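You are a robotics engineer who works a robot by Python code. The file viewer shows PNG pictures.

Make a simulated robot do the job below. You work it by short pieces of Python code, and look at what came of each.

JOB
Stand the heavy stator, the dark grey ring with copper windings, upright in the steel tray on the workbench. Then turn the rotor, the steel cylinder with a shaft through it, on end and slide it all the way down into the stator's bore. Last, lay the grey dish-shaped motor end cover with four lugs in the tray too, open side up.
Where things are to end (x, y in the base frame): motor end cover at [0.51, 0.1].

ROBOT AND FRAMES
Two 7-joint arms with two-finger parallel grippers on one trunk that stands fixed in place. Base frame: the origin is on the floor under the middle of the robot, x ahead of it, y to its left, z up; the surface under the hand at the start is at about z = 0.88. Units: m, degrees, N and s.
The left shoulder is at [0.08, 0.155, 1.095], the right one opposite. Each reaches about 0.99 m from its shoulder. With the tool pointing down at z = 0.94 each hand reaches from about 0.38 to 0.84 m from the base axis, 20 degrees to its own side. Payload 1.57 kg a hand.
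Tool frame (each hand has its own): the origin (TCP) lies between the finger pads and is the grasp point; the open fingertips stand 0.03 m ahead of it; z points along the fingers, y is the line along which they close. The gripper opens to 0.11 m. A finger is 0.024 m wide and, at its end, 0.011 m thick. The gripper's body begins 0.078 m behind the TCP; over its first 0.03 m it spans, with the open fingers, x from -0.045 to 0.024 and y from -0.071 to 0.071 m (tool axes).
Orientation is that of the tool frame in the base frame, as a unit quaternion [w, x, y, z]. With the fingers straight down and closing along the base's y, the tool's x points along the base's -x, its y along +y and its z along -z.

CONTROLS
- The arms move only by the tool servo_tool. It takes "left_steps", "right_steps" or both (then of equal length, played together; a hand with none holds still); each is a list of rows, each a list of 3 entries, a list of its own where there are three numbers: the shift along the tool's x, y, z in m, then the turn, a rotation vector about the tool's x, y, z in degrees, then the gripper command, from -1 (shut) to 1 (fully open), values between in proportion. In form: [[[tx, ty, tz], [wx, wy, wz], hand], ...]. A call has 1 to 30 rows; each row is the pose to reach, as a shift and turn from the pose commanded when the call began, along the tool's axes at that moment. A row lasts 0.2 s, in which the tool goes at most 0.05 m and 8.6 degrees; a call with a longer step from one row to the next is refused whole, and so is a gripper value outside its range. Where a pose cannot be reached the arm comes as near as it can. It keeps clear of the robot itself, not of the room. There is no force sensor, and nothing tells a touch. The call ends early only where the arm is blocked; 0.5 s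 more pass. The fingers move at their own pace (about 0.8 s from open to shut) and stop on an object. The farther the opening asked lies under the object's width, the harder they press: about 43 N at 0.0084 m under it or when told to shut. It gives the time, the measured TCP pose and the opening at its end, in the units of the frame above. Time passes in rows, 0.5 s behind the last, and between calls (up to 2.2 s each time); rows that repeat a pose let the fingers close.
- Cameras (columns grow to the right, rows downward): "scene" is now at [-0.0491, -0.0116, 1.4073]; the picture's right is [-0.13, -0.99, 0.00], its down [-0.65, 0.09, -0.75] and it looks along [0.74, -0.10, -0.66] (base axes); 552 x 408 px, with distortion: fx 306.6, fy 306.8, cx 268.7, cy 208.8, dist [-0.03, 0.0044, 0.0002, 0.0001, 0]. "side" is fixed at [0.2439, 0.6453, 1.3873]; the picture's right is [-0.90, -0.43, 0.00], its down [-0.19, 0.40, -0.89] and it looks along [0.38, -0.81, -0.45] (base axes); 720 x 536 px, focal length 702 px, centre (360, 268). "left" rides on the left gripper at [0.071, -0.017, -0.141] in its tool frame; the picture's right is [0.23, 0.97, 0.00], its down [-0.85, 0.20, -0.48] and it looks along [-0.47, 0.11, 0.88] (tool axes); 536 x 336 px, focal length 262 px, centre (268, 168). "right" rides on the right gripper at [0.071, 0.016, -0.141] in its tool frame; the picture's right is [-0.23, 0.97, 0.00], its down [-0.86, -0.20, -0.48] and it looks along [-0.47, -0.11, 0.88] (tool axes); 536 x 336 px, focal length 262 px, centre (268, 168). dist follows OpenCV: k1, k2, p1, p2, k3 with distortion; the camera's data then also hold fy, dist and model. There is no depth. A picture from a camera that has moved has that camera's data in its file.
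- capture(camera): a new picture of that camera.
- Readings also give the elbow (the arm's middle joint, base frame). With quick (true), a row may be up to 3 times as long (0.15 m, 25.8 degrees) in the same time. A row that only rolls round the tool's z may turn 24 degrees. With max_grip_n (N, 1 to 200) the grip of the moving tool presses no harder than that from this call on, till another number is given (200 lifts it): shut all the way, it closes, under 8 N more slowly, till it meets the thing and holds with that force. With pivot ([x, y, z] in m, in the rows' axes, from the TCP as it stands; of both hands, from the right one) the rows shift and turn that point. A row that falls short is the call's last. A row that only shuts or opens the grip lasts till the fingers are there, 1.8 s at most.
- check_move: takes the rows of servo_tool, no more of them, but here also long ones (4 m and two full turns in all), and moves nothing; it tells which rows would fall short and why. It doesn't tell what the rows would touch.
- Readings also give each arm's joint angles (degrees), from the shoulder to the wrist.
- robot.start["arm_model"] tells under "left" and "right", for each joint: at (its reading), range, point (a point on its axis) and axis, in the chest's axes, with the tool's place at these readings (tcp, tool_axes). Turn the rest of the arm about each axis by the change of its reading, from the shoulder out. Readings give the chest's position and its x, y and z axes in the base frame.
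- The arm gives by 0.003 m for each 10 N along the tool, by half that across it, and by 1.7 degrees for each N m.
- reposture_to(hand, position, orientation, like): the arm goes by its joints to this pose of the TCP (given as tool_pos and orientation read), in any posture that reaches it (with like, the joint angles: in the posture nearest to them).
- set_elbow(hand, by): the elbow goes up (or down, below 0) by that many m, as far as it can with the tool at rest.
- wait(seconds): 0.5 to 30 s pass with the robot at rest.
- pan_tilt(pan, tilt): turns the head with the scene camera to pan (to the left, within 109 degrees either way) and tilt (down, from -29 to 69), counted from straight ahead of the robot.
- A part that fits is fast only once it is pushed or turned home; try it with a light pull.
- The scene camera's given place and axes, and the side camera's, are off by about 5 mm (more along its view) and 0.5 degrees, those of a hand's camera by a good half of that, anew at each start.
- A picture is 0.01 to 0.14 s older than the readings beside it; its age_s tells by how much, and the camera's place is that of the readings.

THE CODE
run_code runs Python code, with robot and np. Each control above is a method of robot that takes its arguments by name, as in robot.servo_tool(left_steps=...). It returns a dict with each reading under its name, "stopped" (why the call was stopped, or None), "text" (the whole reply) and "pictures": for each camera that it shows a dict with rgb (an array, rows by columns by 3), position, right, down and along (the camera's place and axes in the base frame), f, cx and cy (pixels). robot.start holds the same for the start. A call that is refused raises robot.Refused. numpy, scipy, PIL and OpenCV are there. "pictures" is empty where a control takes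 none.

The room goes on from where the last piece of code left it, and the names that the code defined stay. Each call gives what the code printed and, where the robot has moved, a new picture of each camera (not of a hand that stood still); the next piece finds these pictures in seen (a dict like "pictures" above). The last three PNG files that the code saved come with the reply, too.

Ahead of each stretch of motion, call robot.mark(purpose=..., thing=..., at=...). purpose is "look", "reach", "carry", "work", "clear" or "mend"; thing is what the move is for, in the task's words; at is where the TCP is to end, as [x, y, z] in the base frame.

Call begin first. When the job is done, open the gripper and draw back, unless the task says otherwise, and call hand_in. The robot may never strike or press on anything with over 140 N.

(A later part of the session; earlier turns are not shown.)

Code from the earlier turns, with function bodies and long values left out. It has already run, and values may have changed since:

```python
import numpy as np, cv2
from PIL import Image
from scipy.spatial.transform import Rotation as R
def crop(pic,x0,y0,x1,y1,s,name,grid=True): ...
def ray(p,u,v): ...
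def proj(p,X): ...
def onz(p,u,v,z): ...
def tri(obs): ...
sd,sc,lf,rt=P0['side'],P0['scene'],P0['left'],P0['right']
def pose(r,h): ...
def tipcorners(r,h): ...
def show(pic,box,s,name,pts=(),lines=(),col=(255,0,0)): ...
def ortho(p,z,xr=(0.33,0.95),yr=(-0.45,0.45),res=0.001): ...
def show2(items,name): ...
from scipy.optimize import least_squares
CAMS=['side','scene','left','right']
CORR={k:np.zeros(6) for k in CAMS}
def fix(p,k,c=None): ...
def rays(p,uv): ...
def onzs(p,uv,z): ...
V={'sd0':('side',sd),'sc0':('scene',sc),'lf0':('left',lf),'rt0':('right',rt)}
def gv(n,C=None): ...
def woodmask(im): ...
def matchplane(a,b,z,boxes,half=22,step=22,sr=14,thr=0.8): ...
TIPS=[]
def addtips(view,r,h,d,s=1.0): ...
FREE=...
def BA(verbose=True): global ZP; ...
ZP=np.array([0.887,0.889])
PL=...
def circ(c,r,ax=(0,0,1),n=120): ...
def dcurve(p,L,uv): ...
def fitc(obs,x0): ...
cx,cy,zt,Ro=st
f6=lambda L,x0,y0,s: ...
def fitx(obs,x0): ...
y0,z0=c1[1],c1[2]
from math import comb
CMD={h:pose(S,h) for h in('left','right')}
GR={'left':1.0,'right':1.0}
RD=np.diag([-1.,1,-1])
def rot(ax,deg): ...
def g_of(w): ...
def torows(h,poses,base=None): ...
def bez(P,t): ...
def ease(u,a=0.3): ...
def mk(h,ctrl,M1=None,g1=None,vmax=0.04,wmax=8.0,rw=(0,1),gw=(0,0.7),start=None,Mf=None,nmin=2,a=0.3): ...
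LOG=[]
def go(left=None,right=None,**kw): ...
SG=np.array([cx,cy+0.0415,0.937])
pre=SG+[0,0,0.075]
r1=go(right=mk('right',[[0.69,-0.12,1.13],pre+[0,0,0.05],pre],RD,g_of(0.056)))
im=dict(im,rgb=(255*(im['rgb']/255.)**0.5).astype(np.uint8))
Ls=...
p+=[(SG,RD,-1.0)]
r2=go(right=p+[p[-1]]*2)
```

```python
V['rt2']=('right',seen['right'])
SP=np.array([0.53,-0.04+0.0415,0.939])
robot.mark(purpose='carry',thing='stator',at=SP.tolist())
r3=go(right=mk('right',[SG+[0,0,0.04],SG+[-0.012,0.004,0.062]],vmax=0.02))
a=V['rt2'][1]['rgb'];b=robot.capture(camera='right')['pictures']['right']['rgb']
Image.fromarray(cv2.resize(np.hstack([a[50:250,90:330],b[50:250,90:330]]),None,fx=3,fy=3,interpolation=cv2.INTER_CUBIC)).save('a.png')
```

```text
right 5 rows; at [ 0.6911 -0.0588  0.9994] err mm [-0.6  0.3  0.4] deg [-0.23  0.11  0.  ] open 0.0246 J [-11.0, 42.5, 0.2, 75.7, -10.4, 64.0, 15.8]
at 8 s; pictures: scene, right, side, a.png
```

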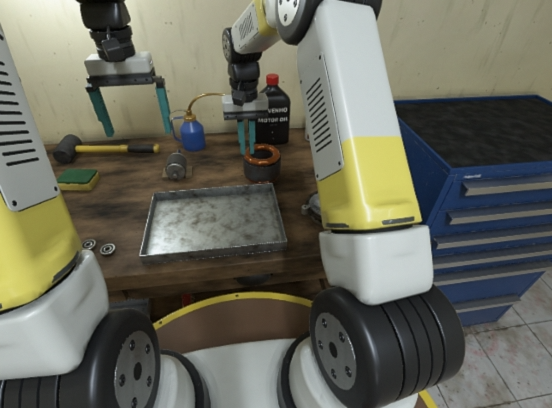

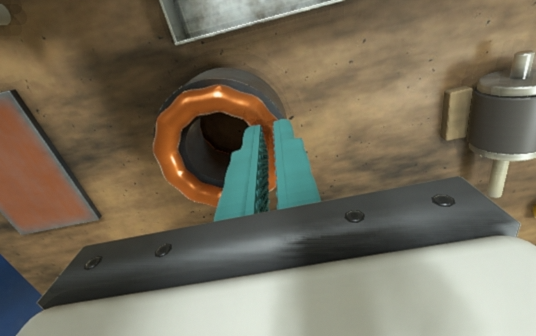

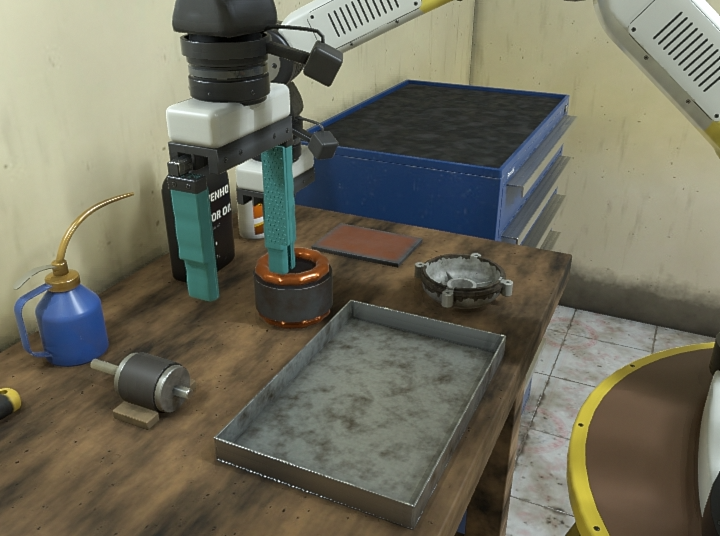

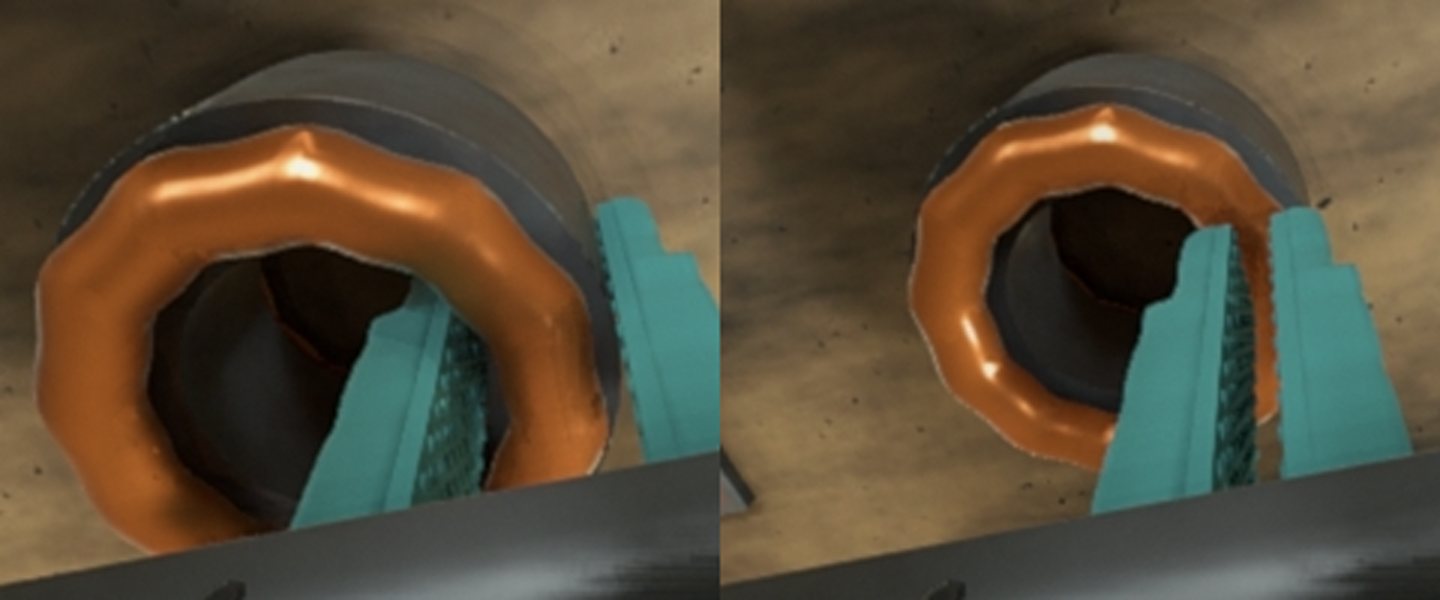

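```python
print(r2['text']);print(r3['text'])
c=robot.capture(camera='right');print(c['text'])
s1=robot.capture(camera='side')['pictures']['side']
V['rt3']=('right',c['pictures']['right']);V['sd3']=('side',s1)
Ls=[circ([cx,cy,zt],Ro),circ([cx,cy,0.895],Ro)]
show(gv('sd3'),(240,220,345,335),8,'a.png',[],Ls)
show(gv('rt3'),(140,55,330,225),5,'b.png',[],Ls)
```

```text
time: 6.1
left_tool_pos: [0.579, 0.1774, 1.1324]
left_orientation: [-0.001, 0.0, 1.0, -0.001]
left_opening: 0.1099
left_joint angles: [-5.7, 17.5, -3.8, 91.9, -8.5, 71.1, 4.8]
left_elbow: [0.2305, 0.2004, 1.4565]
right_tool_pos: [0.7025, -0.0645, 0.9376]
right_orientation: [-0.001, -0.002, 1.0, 0.0]
right_opening: 0.0279
right_joint angles: [-9.5, 47.9, 0.1, 75.9, -10.8, 58.1, 15.1]
right_elbow: [0.3932, -0.143, 1.3341]
right joints allow a turn about the tool's z of: [200.0, -210.0]
chest position: [0.0847, 0.0006, 1.0943]
chest axes: [[1.0, 0.0, -0.0039], [0.0, 1.0, -0.0002], [0.0039, 0.0002, 1.0]]
head pan, tilt: [-7.5, 41.2]
time: 7.6
left_tool_pos: [0.579, 0.1775, 1.1319]
left_orientation: [-0.001, 0.0, 1.0, -0.001]
left_opening: 0.1099
left_joint angles: [-5.7, 17.6, -3.8, 91.8, -8.5, 71.0, 4.8]
left_elbow: [0.2359, 0.2014, 1.4548]
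right_tool_pos: [0.6911, -0.0588, 0.9994]
right_orientation: [-0.001, 0.0, 1.0, -0.002]
right_opening: 0.0246
right_joint angles: [-11.0, 42.5, 0.2, 75.7, -10.4, 64.0, 15.8]
right_elbow: [0.3682, -0.1411, 1.3635]
right joints allow a turn about the tool's z of: [200.0, -210.0]
chest position: [0.0843, 0.0007, 1.0943]
chest axes: [[1.0, 0.0, -0.0036], [0.0, 1.0, -0.0003], [0.0036, 0.0003, 1.0]]
head pan, tilt: [-7.5, 41.2]
taken
at 8 s; pictures: a.png, b.png
```

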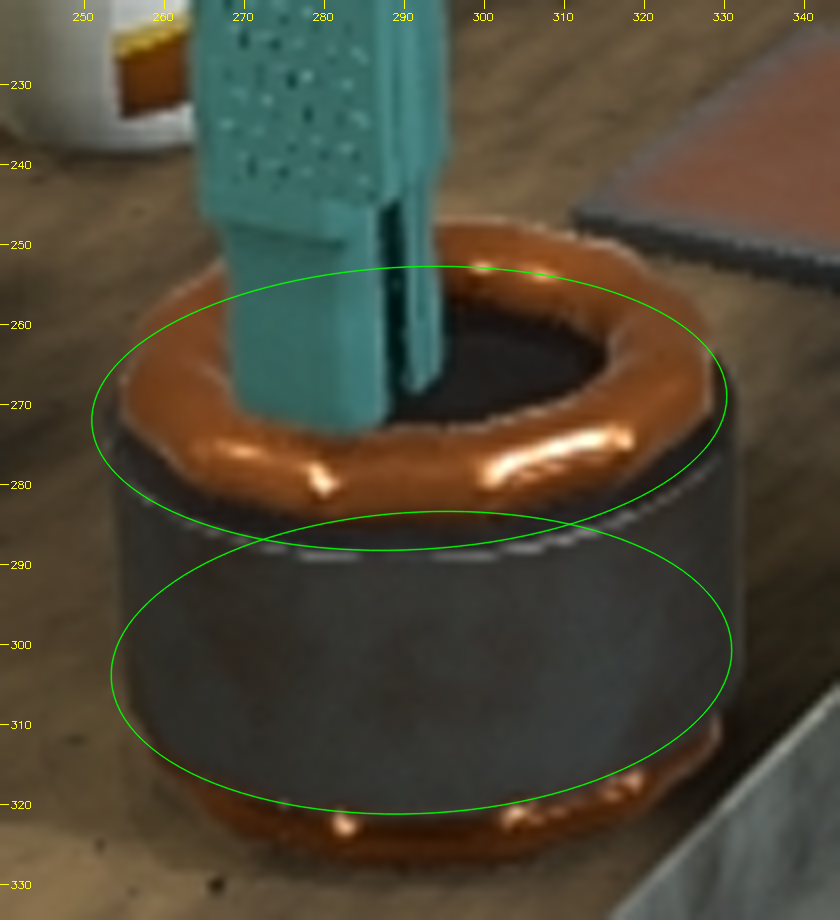

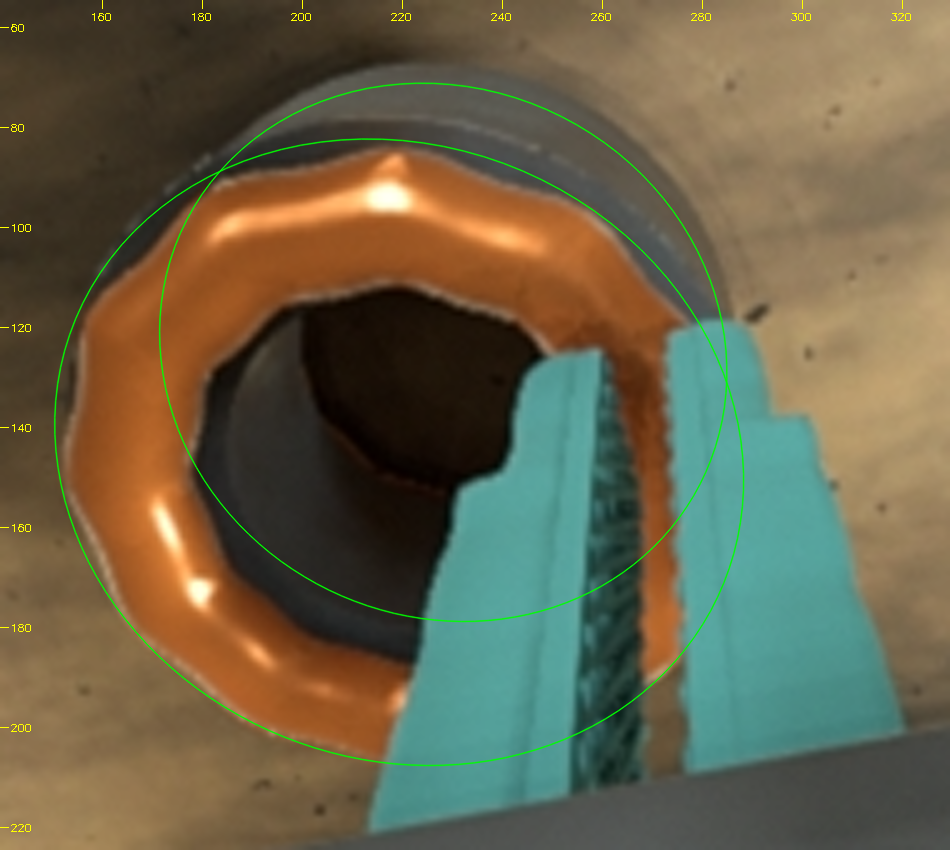

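```python
print([r['time'] for r in LOG])
w=robot.wait(seconds=0.5);print(w['text'])
c=robot.capture(camera='right')['pictures']['right']
a=V['rt3'][1]['rgb'];b=c['rgb']
Image.fromarray(cv2.resize(np.hstack([V['rt2'][1]['rgb'][80:230,180:350],a[80:230,180:350],b[80:230,180:350]]),None,fx=3,fy=3,interpolation=cv2.INTER_CUBIC)).save('a.png')
```

```text
[3.7, 6.1, 7.6]
time: 8.2
left_tool_pos: [0.579, 0.1775, 1.132]
left_orientation: [-0.001, 0.0, 1.0, -0.001]
left_opening: 0.1099
left_joint angles: [-5.7, 17.6, -3.8, 91.9, -8.5, 71.0, 4.8]
left_elbow: [0.2359, 0.2014, 1.4548]
right_tool_pos: [0.6911, -0.0589, 0.999]
right_orientation: [-0.001, 0.0, 1.0, -0.002]
right_opening: 0.0
right_joint angles: [-10.9, 42.5, 0.2, 75.7, -10.4, 64.0, 15.8]
right_elbow: [0.3682, -0.1411, 1.3635]
chest position: [0.0843, 0.0007, 1.0943]
chest axes: [[1.0, 0.0, -0.0036], [0.0, 1.0, -0.0003], [0.0036, 0.0003, 1.0]]
head pan, tilt: [-7.5, 41.2]
at 8 s; pictures: scene, right, side, a.png
```

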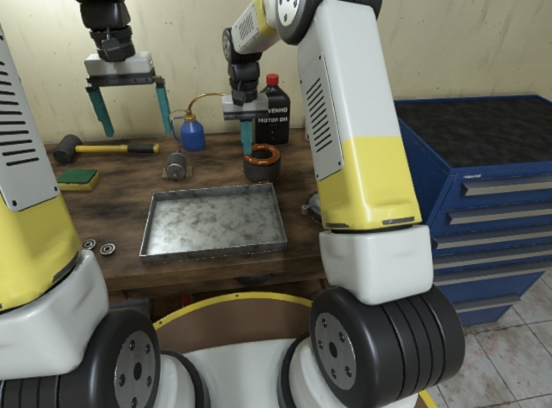

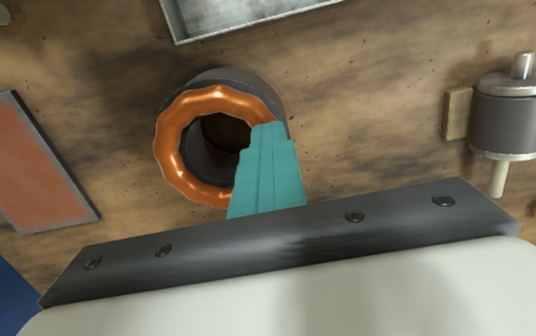

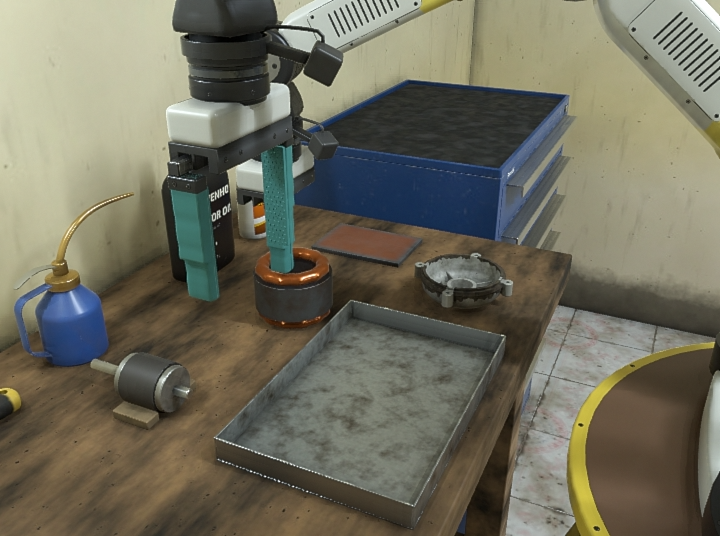

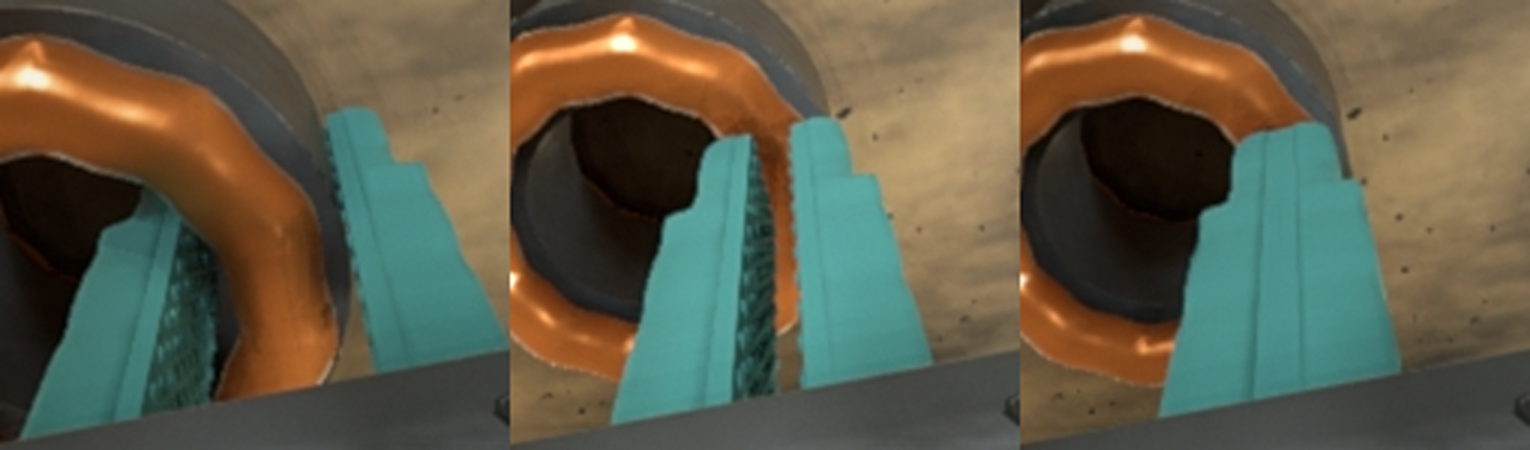

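```python
V['rt3']=('right',seen['right']);V['sd3']=('side',seen['side'])
g=lambda n:dict(gv(n),rgb=(255*(V[n][1]['rgb']/255.)**0.6).astype(np.uint8))
crop(g('rt2'),95,55,235,195,7,'a.png')
crop(g('rt2'),195,55,335,215,7,'b.png')
crop(g('rt3'),145,55,305,215,6,'c.png')
```

```text
at 8 s; pictures: a.png, b.png, c.png
```

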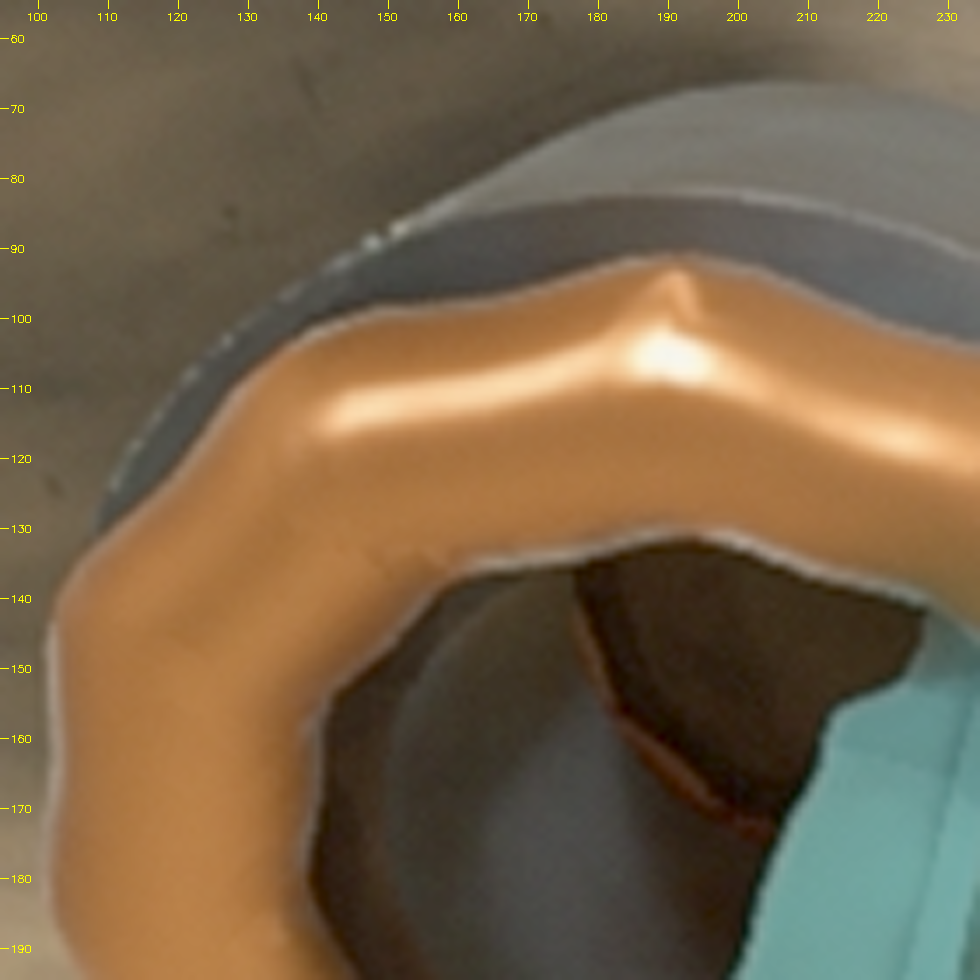

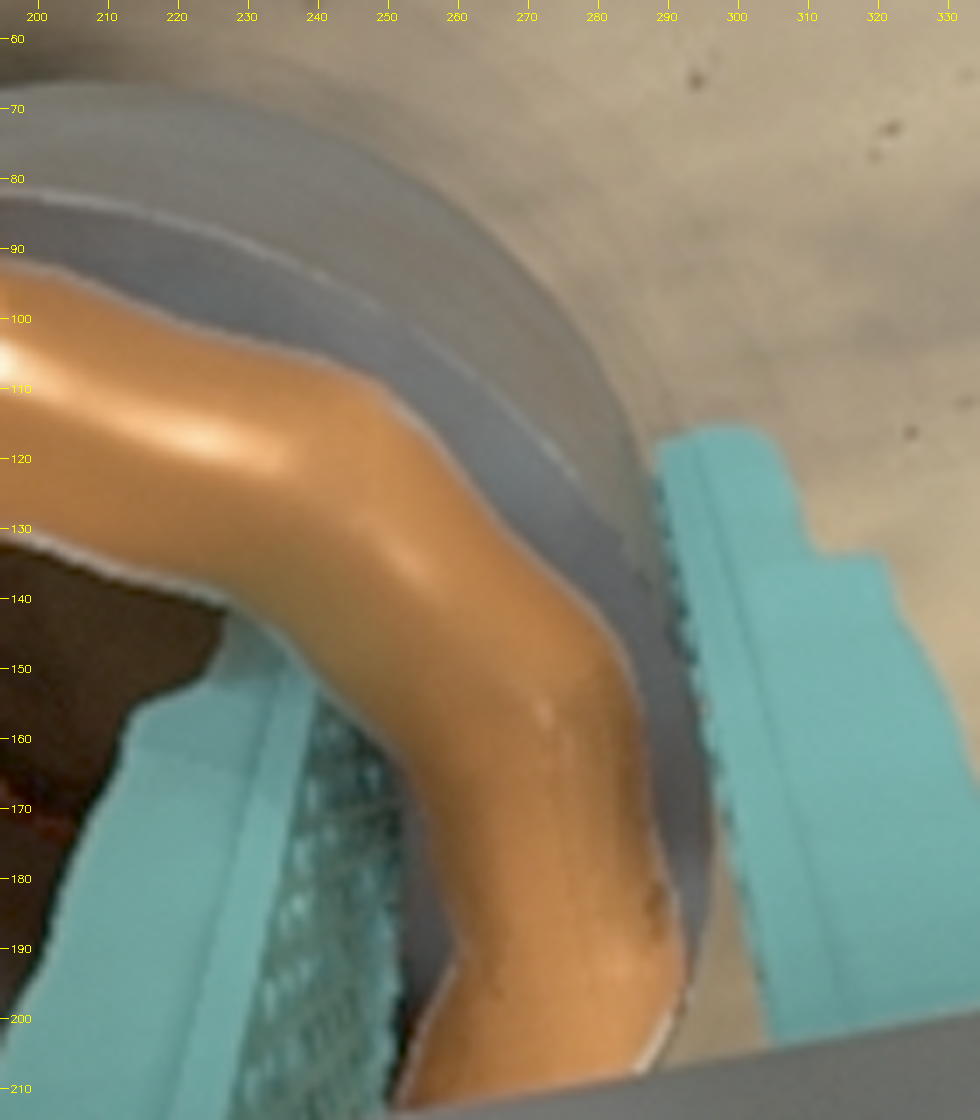

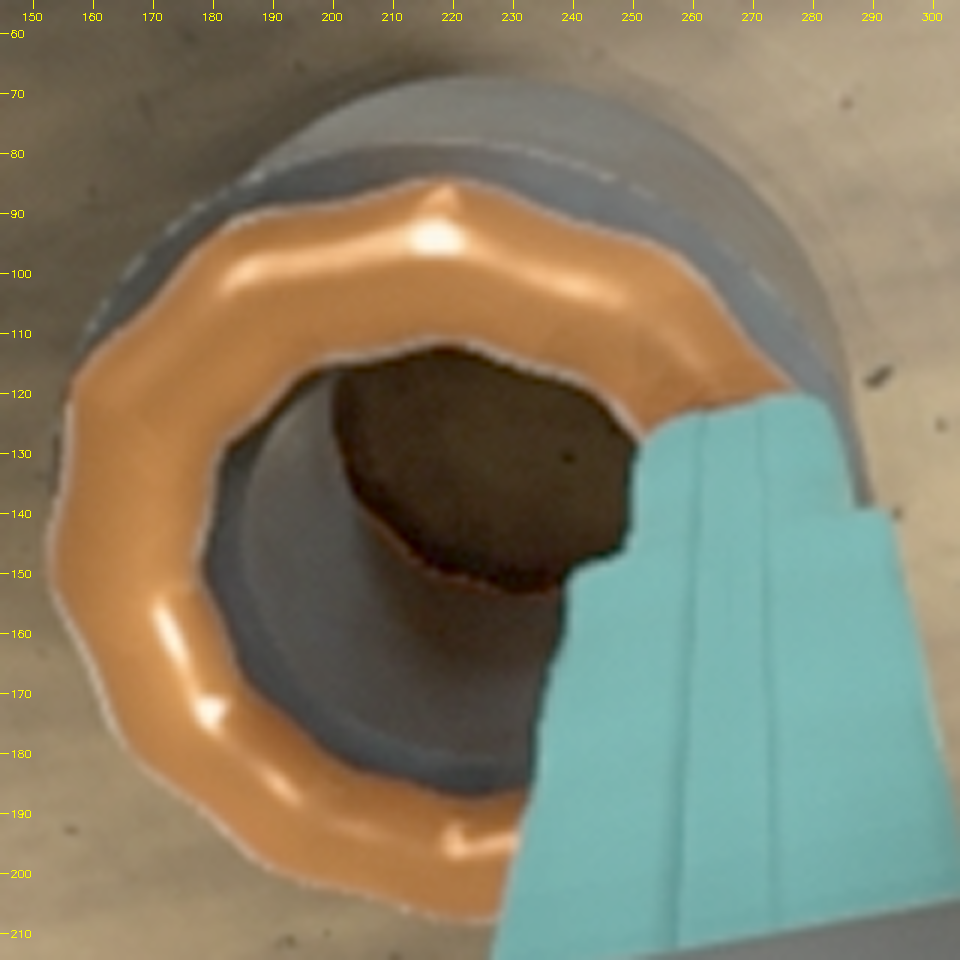

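```python
VC={}
def gv(n,C=None,D=None):
    k,p=V[n];D=VC if D is None else D
    return fix(p,k,(CORR if C is None else C)[k]+D.get(n,0))
def BA(verbose=True):
    global ZP
    fk=list(FREE);X0=[tri([(gv(n),u,v) for n,u,v in FREE[k]])[0] for k in fk]
    used={a for a,b,z,m in PL if len(m)}|{b for a,b,z,m in PL if len(m)}
    hv=[n for n in V if V[n][0] in('left','right') and n in used];nh=len(hv)
    x0=np.r_[np.concatenate([CORR[k] for k in CAMS]),ZP,0.012,0.03,0,np.ravel([VC.get(n,np.zeros(6)) for n in hv]),np.ravel(X0)]
    def res(x,parts=False):
        C={k:x[6*i:6*i+6] for i,k in enumerate(CAMS)};D={n:x[29+6*i:35+6*i] for i,n in enumerate(hv)}
        G={n:gv(n,C,D) for n in V};G0={n:gv(n,C,{}) for n in {t[0] for t in TIPS}}
        zp=x[24:26];hw,tz,yo=x[26:29];X=x[29+6*nh:].reshape(-1,3)
        pr=np.concatenate([C[k]/np.r_[[np.radians(0.5 if i<2 else 0.3)]*3,[0.005 if i<2 else 0.003]*3] for i,k in enumerate(CAMS)]+[[(hw-0.012)/0.0007,(tz-0.03)/0.0015,yo/0.0005,(zp[1]-zp[0]-0.002)/0.002]]+[D[n]/np.r_[[np.radians(0.12)]*3,[0.0005]*3] for n in hv])
        t=np.concatenate([(proj(G0[v],p+M@np.array([k[0]*hw,k[1]*(w+yo+k[2]*0.0105),tz]))[0]-uv)/s for v,(p,M),w,k,uv,s in TIPS])
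        f=np.concatenate([(proj(G[n],X[i])[0]-[u,v])/0.6 for i,k in enumerate(fk) for n,u,v in FREE[k]])
        pl=[((onzs(G[a],m[:,:2],zp[z])-onzs(G[b],m[:,2:],zp[z]))[:,:2]/0.0006).ravel() for a,b,z,m in PL if len(m)]
        if parts: return pr,t,f,pl
        return np.concatenate([pr,t,f]+pl)
    s=least_squares(res,x0,loss='soft_l1',x_scale=0.001,max_nfev=30);x=s.x
    for i,k in enumerate(CAMS): CORR[k]=x[6*i:6*i+6]
    for i,n in enumerate(hv): VC[n]=x[29+6*i:35+6*i]
    ZP=x[24:26]
    if verbose:
        for k in CAMS: print(k,np.degrees(CORR[k][:3]).round(2),(CORR[k][3:]*1000).round(1))
        for n in hv: print(' ',n,np.degrees(VC[n][:3]).round(2),(VC[n][3:]*1000).round(1))
        print('z',ZP,'finger',x[26:29])
        pr,t,f,pl=res(x,True);print('tips rms',np.sqrt((t**2).mean()).round(2),'free rms',np.sqrt((f**2).mean()).round(2),'planes',[(len(p)//2,float(np.median(abs(p)).round(2))) for p in pl])
for a in('rt2','rt3'):
    for b in('sd0','lf0','rt1'):
        PL.append((a,b,0,matchplane(a,b,ZP[0],[(0.64,0.72,-0.03,0.09),(0.63,0.80,-0.28,-0.18),(0.62,0.70,0.0,0.2)],sr=6)))
BA()
st0=fitc([('sd0',[(256,278.8),(267,284.7),(279.5,286.8),(296.2,287.2),(311.2,283.8),(321.2,279.8),(252,271),(330.8,270)]),
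('lf0',[(26.2,92.2),(44.5,97.2),(60.3,107),(74.5,122.8),(82,137.8),(82.5,152.8)]),
('rt0',[(358.2,85.8),(372,67.8),(386.2,59.2),(407.8,55.3)])],[0.7,-0.1,0.94,0.055])
def rad(n,L,z):
    X=onzs(gv(n),L,z)[:,:2]
    s=least_squares(lambda x:np.linalg.norm(X-x[:2],axis=1)-x[2],np.r_[st0[:2],0.05]);return s.x,(s.fun*1000).round(1),X
o2=f6([(113,485),(190,375),(290,293),(400,230),(660,194)],95,55,7)+f6([(100,203),(220,237),(320,275),(470,372),(570,470),(714,830),(705,920)],195,55,7)
i2=f6([(520,590),(440,655),(395,725),(384,800),(400,900),(430,965)],95,55,7)
o3=f6([(93,322),(133,267),(198,208),(255,175),(470,143),(530,152),(610,178),(700,232),(765,292),(405,908)],145,55,6)
i3=f6([(310,388),(270,430),(246,500),(245,570),(270,645),(330,715),(400,750),(480,760)],145,55,6)
for n,o,i in(('rt2',o2,i2),('rt3',o3,i3)):
    c,e,X=rad(n,o,st0[2]);print(n,c,e,'bore',np.linalg.norm(rad(n,i,st0[2])[2]-c[:2],axis=1))
print('TCP in grip',r2['right_tool_pos'],r2['right_opening'])
```

```text
side [-0.03 -0.05 -0.07] [1.7 2.5 0.9]
scene [-0.09  0.68  0.07] [ 1.9 -1.7 -9.6]
left [-0.03 -0.09 -0.32] [2.3 1.8 1.7]
right [-0.2  -0.01 -0.06] [-2.2  3.   4.2]
  lf0 [ 0.03 -0.04 -0.02] [-0.1 -0.2 -0. ]
  rt0 [-0.1  -0.2  -0.02] [-0.2  0.2  0.1]
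  rt1 [-0.03  0.1   0.06] [0.2 0.3 1.1]
  rt2 [ 0.04  0.07 -0.06] [ 0.1 -0.1 -0.2]
  rt3 [ 0.07  0.06 -0.  ] [ 0.3 -0.3 -0.9]
z [0.8785 0.8807] finger [0.0116 0.0297 0.0005]
tips rms 0.47 free rms 0.45 planes [(46, 0.28), (56, 0.13), (27, 0.15), (10, 0.11), (24, 0.24), (51, 0.29), (10, 0.18), (32, 0.27), (2, 0.13), (10, 0.15), (16, 0.16), (14, 0.36), (3, 0.28), (7, 0.25), (10, 0.19), (22, 0.19)]
[ 0.7042 -0.1055  0.9449  0.0547] [-0.1  0.2 -0.1  0.3 -0.2 -0.1 -0.2  0.4  0.1  0.2 -0.  -0.5  0.   0.4 -0.3  0.1 -0.1 -0.2]
rt2 [ 0.7037 -0.1061  0.0548] [ 0.   0.  -0.1  0.3 -0.3 -0.  -0.2  0.1  0.1  0.1  0.1 -0.2] bore [0.0291 0.0294 0.0299 0.0298 0.0298 0.03  ]
rt3 [ 0.7024 -0.1029  0.0564] [-0.5 -0.3  0.1  0.4  0.3  0.4  0.3 -0.2 -0.7  0.2] bore [0.032  0.0316 0.0303 0.0297 0.0297 0.0299 0.0294 0.0286]
TCP in grip [0.7025, -0.0645, 0.9376] 0.0279
at 8 s; pictures: none, as the robot has not moved
```

```python
def radR(n,L,z,Rr=0.0548):
    X=onzs(gv(n),L,z)[:,:2]
    s=least_squares(lambda x:np.linalg.norm(X-x[:2],axis=1)-Rr,st0[:2]);return s.x,(s.fun*1000).round(1)
c3,e=radR('rt3',o3[:-1],st0[2]);print(c3,e,np.linalg.norm(onzs(gv('rt3'),i3,st0[2])[:,:2]-c3,axis=1))
gr=lambda I:cv2.cvtColor(I,cv2.COLOR_RGB2GRAY).astype(np.float32)
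for nme,A,B,sl in[('hand',a if isinstance(a,np.ndarray) else None,V['rt3'][1]['rgb'],np.s_[60:210,145:225]),('side',s1['rgb'],V['sd3'][1]['rgb'],np.s_[278:332,250:336]),('side0',sd['rgb'],V['sd3'][1]['rgb'],np.s_[278:332,250:336])]:
    if A is not None:
        W=np.eye(2,3,dtype=np.float32);cc,W=cv2.findTransformECC(gr(A)[sl],gr(B)[sl],W,cv2.MOTION_TRANSLATION);print(nme,cc,W[:,2])
Ls=[circ([*c3,st0[2]],0.0548),circ([*c3,0.895],0.0548),circ([*c3,st0[2]],0.03)]
show(gv('sd3'),(240,230,345,335),7,'a.png',[],Ls)
show(g('rt3'),(145,55,305,215),5,'b.png',[],Ls)
```

```text
[ 0.7005 -0.1026] [-0.2 -0.2  0.   0.2  0.   0.1  0.2 -0.1 -0.3] [0.0303 0.0302 0.0295 0.0296 0.0303 0.0312 0.0311 0.0305]
side 0.9986965612757797 [0.0212 0.0232]
side0 0.899320052140676 [-0.191   2.0206]
at 8 s; pictures: a.png, b.png
```

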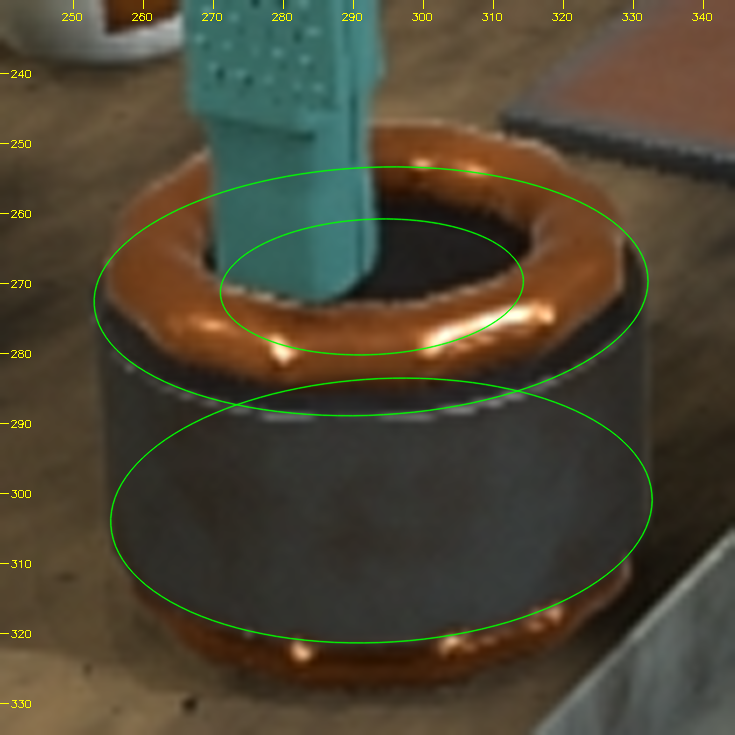

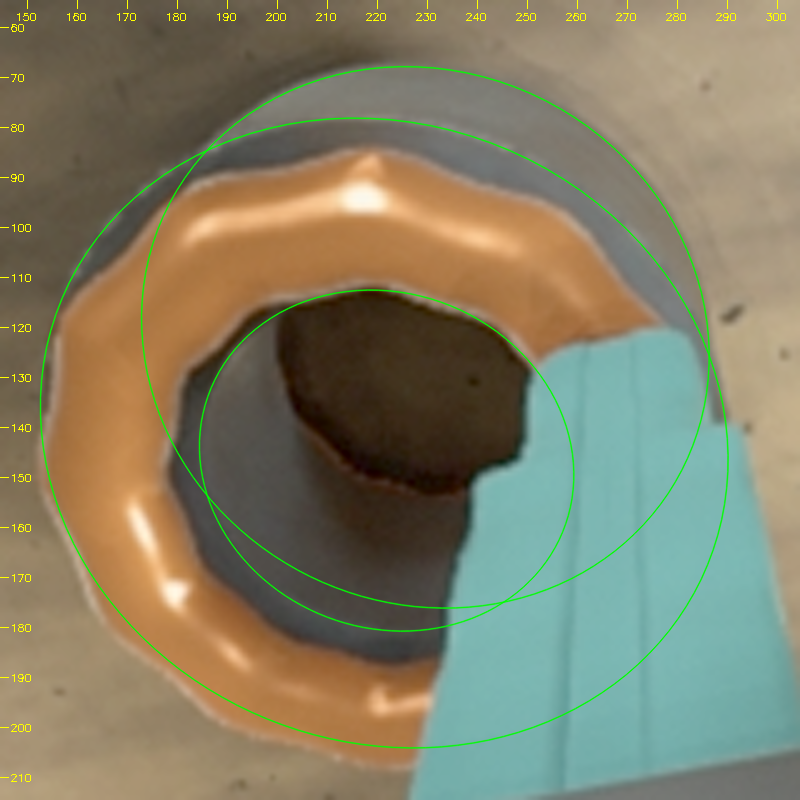

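```python
SG=np.array([c3[0],c3[1]+0.0412,0.918])
robot.mark(purpose='mend',thing='stator',at=SG.tolist())
r=go(right=mk('right',[[SG[0],SG[1],1.0]],g1=g_of(0.048),gw=(0,0.01),nmin=3))
assert r['right_opening']>0.04
p=mk('right',[SG],vmax=0.025)+[(SG,RD,-1.0)]
r4=go(right=p)
print(r4['time'])
for i in range(2):
    w=robot.wait(seconds=0.6);print(w['time'],w['right_opening'],w['right_tool_pos'])
```

```text
right 3 rows; at [ 0.6998 -0.0614  1.0016] err mm [-0.7 -0.   1.6] deg [-0.23 -0.11  0.  ] open 0.0477 J [-10.6, 43.5, 0.2, 73.4, -10.4, 64.9, 15.3]
right 6 rows; at [ 0.6988 -0.0615  0.9193] err mm [-1.7 -0.1  1.3] deg [0.11 0.   0.11] open 0.0277 J [-9.8, 48.8, -0.3, 77.6, -10.8, 55.4, 15.6]
11.5
12.1 0.0277 [0.6988, -0.0615, 0.9193]
12.7 0.0277 [0.6988, -0.0615, 0.9193]
at 13 s; pictures: scene, right, side
```

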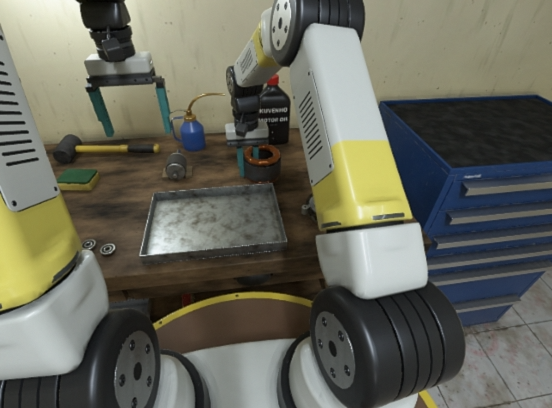

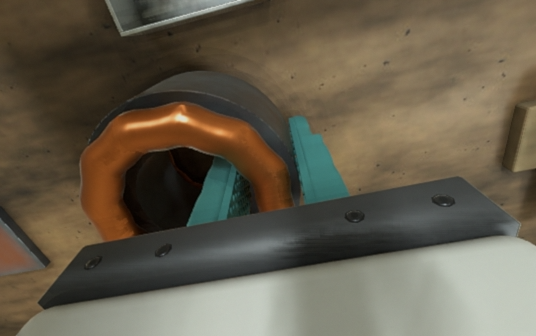

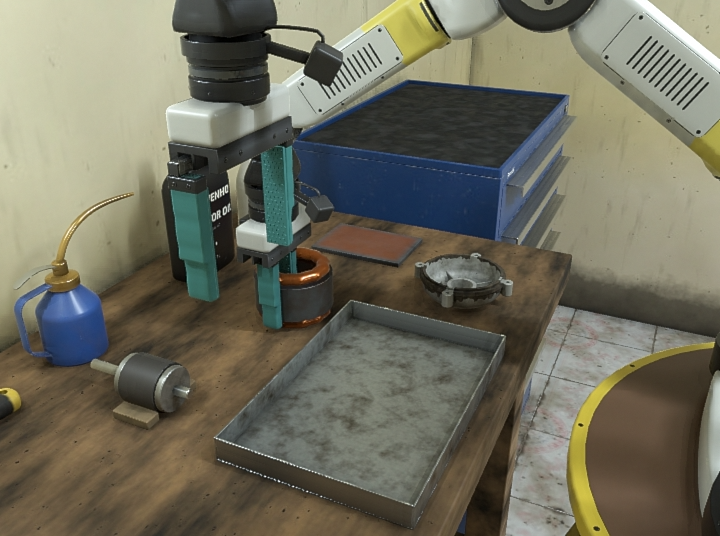

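```python
V['rt4']=('right',seen['right']);V['sd4']=('side',seen['side'])
r5=go(right=mk('right',[SG+[0,0,0.015]],vmax=0.004))
A=V['rt4'][1]['rgb'];B=robot.capture(camera='right')['pictures']['right']['rgb']
Image.fromarray(cv2.resize(np.hstack([A[50:250,70:330],B[50:250,70:330]]),None,fx=3,fy=3,interpolation=cv2.INTER_CUBIC)).save('a.png')
A=V['sd4'][1]['rgb'];B=robot.capture(camera='side')['pictures']['side']['rgb']
Image.fromarray(cv2.resize(np.hstack([A[200:345,225:350],B[200:345,225:350]]),None,fx=6,fy=6,interpolation=cv2.INTER_CUBIC)).save('b.png')
```

```text
right 6 rows; at [ 0.6988 -0.0603  0.9344] err mm [-1.7  1.1  1.4] deg [ 0.92 -0.23 -0.11] open 0.0277 J [-9.4, 47.4, 0.2, 77.5, -10.0, 56.5, 15.2]
at 15 s; pictures: scene, right, side, a.png, b.png
```

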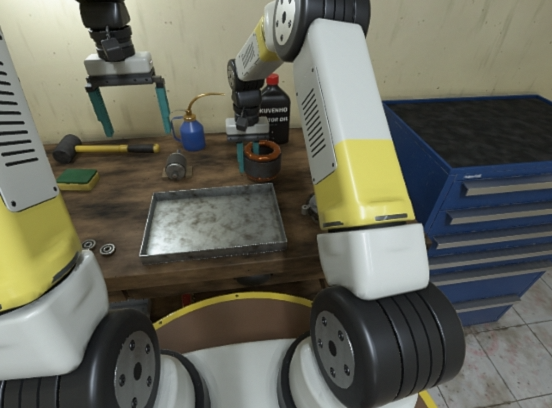

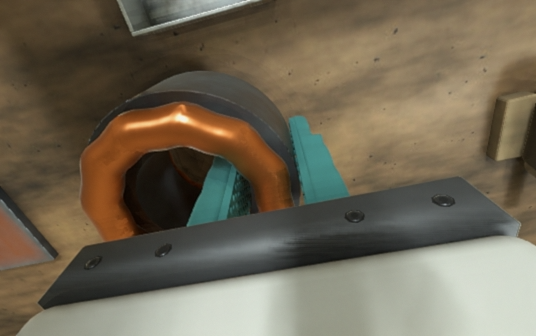

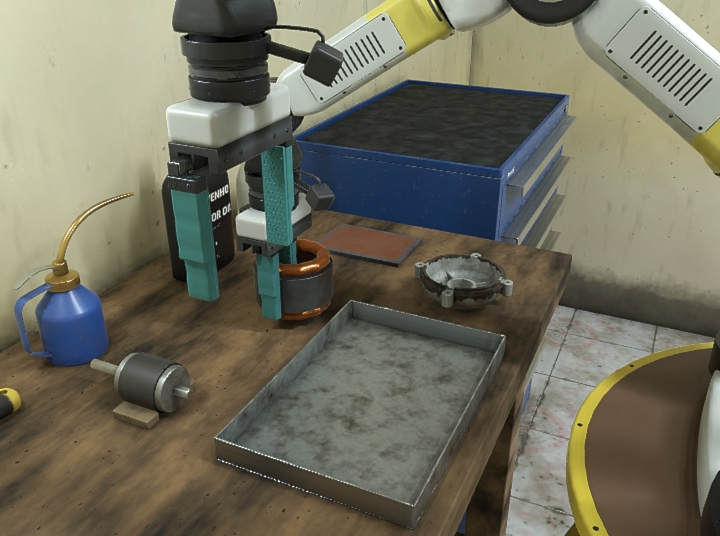

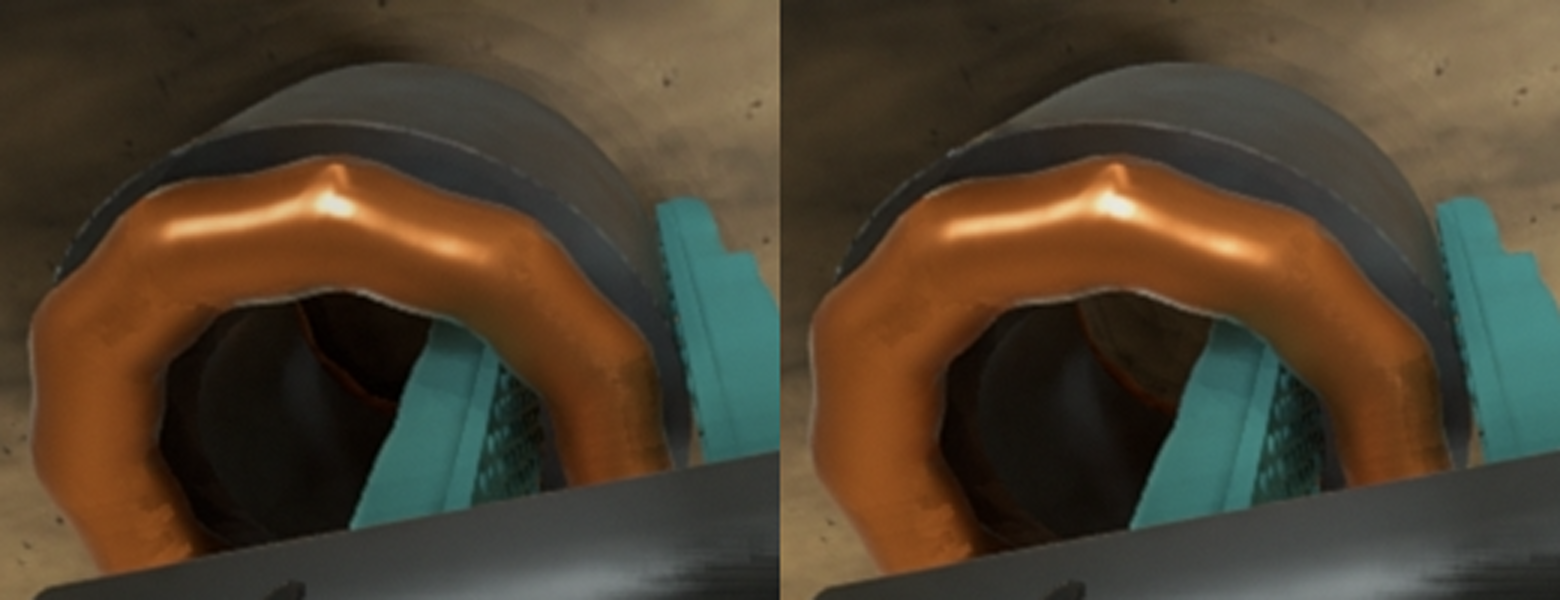

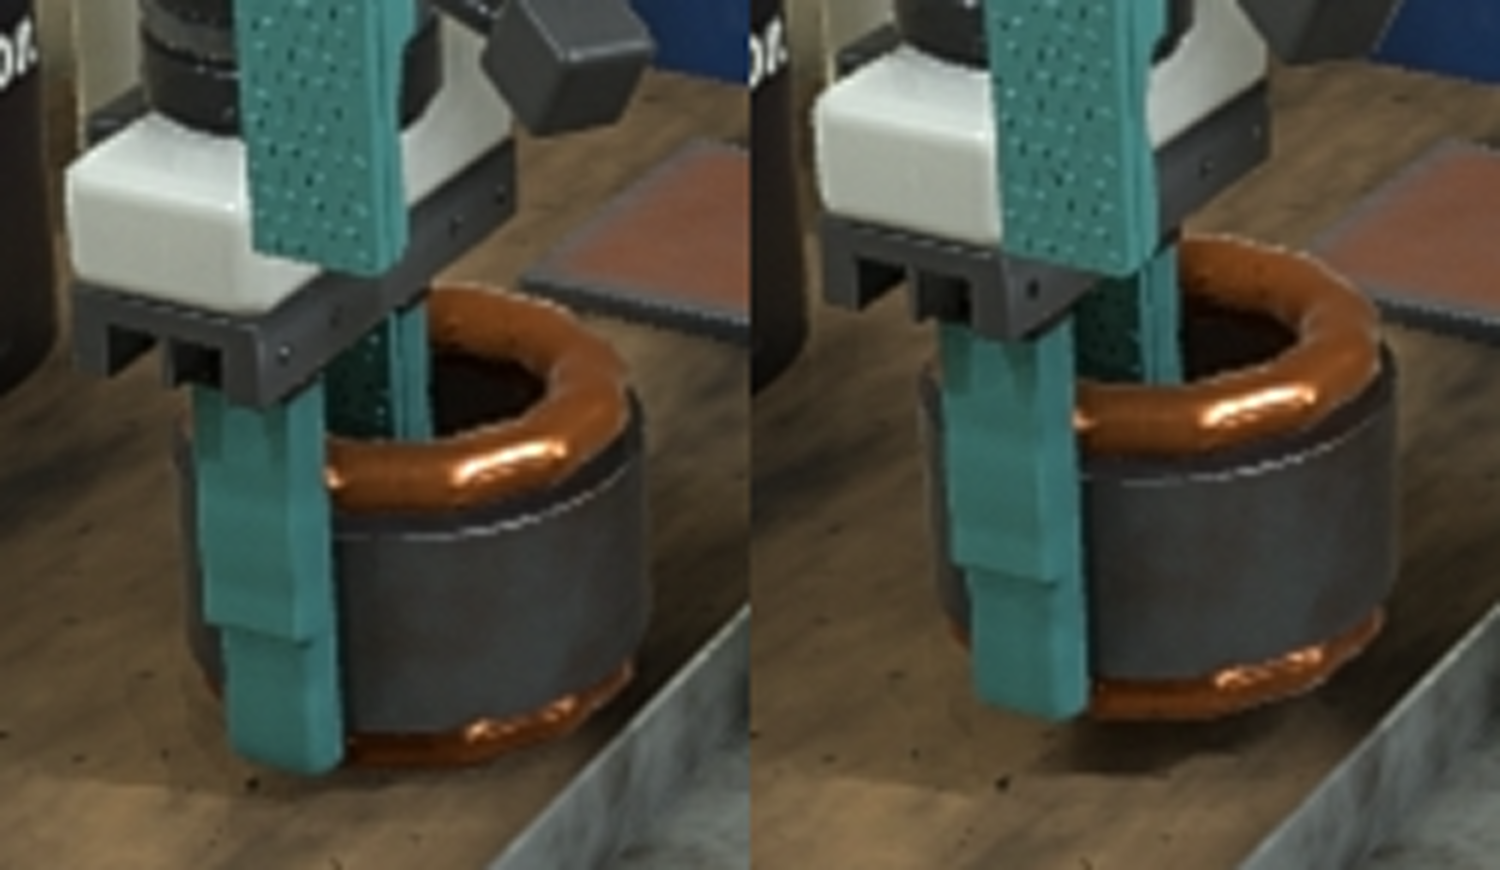

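```python
def mk(h,ctrl,M1=None,g1=None,vmax=0.04,wmax=8.0,rw=(0,1),gw=(0,0.7),start=None,Mf=None,nmin=2,a=0.3,arc=0.7):
    p0,M0,g0=(CMD[h][0],CMD[h][1],GR[h]) if start is None else start
    M1=M0 if M1 is None else M1;g1=g0 if g1 is None else g1
    rv=R.from_matrix(M1@M0.T).as_rotvec()
    T=np.linspace(0,1,301);Q=np.array([bez([p0]+list(ctrl),t) for t in T])
    L=np.r_[0,np.cumsum(np.linalg.norm(np.diff(Q,axis=0),axis=1)+1e-9)];L=arc*L/L[-1]+(1-arc)*T
    for n in range(nmin,90):
        out=[]
        for i in range(1,n+1):
            u=i/n;s=np.interp(ease(u,a),L,T);sr=ease((u-rw[0])/(rw[1]-rw[0]),min(a,0.2))
            M=Mf(sr) if Mf else R.from_rotvec(rv*sr).as_matrix()@M0
            out.append((bez([p0]+list(ctrl),s),M,g0+(g1-g0)*np.clip((u-gw[0])/(gw[1]-gw[0]),0,1)))
        q=[(p0,M0,g0)]+out
        if all(np.linalg.norm(b[0]-a_[0])<=vmax and np.degrees(R.from_matrix(b[1]@a_[1].T).magnitude())<=wmax for a_,b in zip(q,q[1:])): return out
SP=np.array([0.53,0.0012,0.9195])
p=mk('right',[[0.7005,-0.0614,0.99],[0.70,-0.061,0.985],[0.53,0.001,0.985],[0.53,0.0012,0.99],SP],vmax=0.017,a=0.35,arc=0.6)
Pp=np.array([q[0] for q in p]);print(len(p));print(Pp)
m=(Pp[:,0]>0.558)&(Pp[:,0]<0.68);cl=(Pp[m,2]-0.041-0.909).min();print('rim clearance',cl)
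assert cl>0.012
robot.mark(purpose='carry',thing='stator',at=SP.tolist())
r6=go(right=p)
```

```text
26
[[ 0.7005 -0.0614  0.9339]
 [ 0.7005 -0.0614  0.9364]
 [ 0.7004 -0.0614  0.9406]
 [ 0.7002 -0.0613  0.9462]
 [ 0.6995 -0.061   0.9531]
 [ 0.6975 -0.0603  0.9606]
 [ 0.6928 -0.0586  0.9679]
 [ 0.6845 -0.0555  0.9738]
 [ 0.6726 -0.0511  0.978 ]
 [ 0.6584 -0.0459  0.9807]
 [ 0.6433 -0.0404  0.9822]
 [ 0.6278 -0.0347  0.9828]
 [ 0.6121 -0.0289  0.9828]
 [ 0.5964 -0.0232  0.9822]
 [ 0.5811 -0.0176  0.9807]
 [ 0.5663 -0.0122  0.9781]
 [ 0.5527 -0.0072  0.9739]
 [ 0.542  -0.0032  0.9676]
 [ 0.5353 -0.0008  0.9594]
 [ 0.5319  0.0005  0.9503]
 [ 0.5306  0.001   0.9416]
 [ 0.5301  0.0011  0.9339]
 [ 0.53    0.0012  0.9277]
 [ 0.53    0.0012  0.9232]
 [ 0.53    0.0012  0.9204]
 [ 0.53    0.0012  0.9195]]
rim clearance 0.02801756822306456
right 26 rows; at [0.5283 0.0021 0.9215] err mm [-1.7  0.9  2. ] deg [-0.11 -0.11 -0.11] open 0.0277 J [-21.6, 32.6, -1.3, 112.6, -13.0, 38.5, 31.0]
at 20 s; pictures: scene, right, side
```

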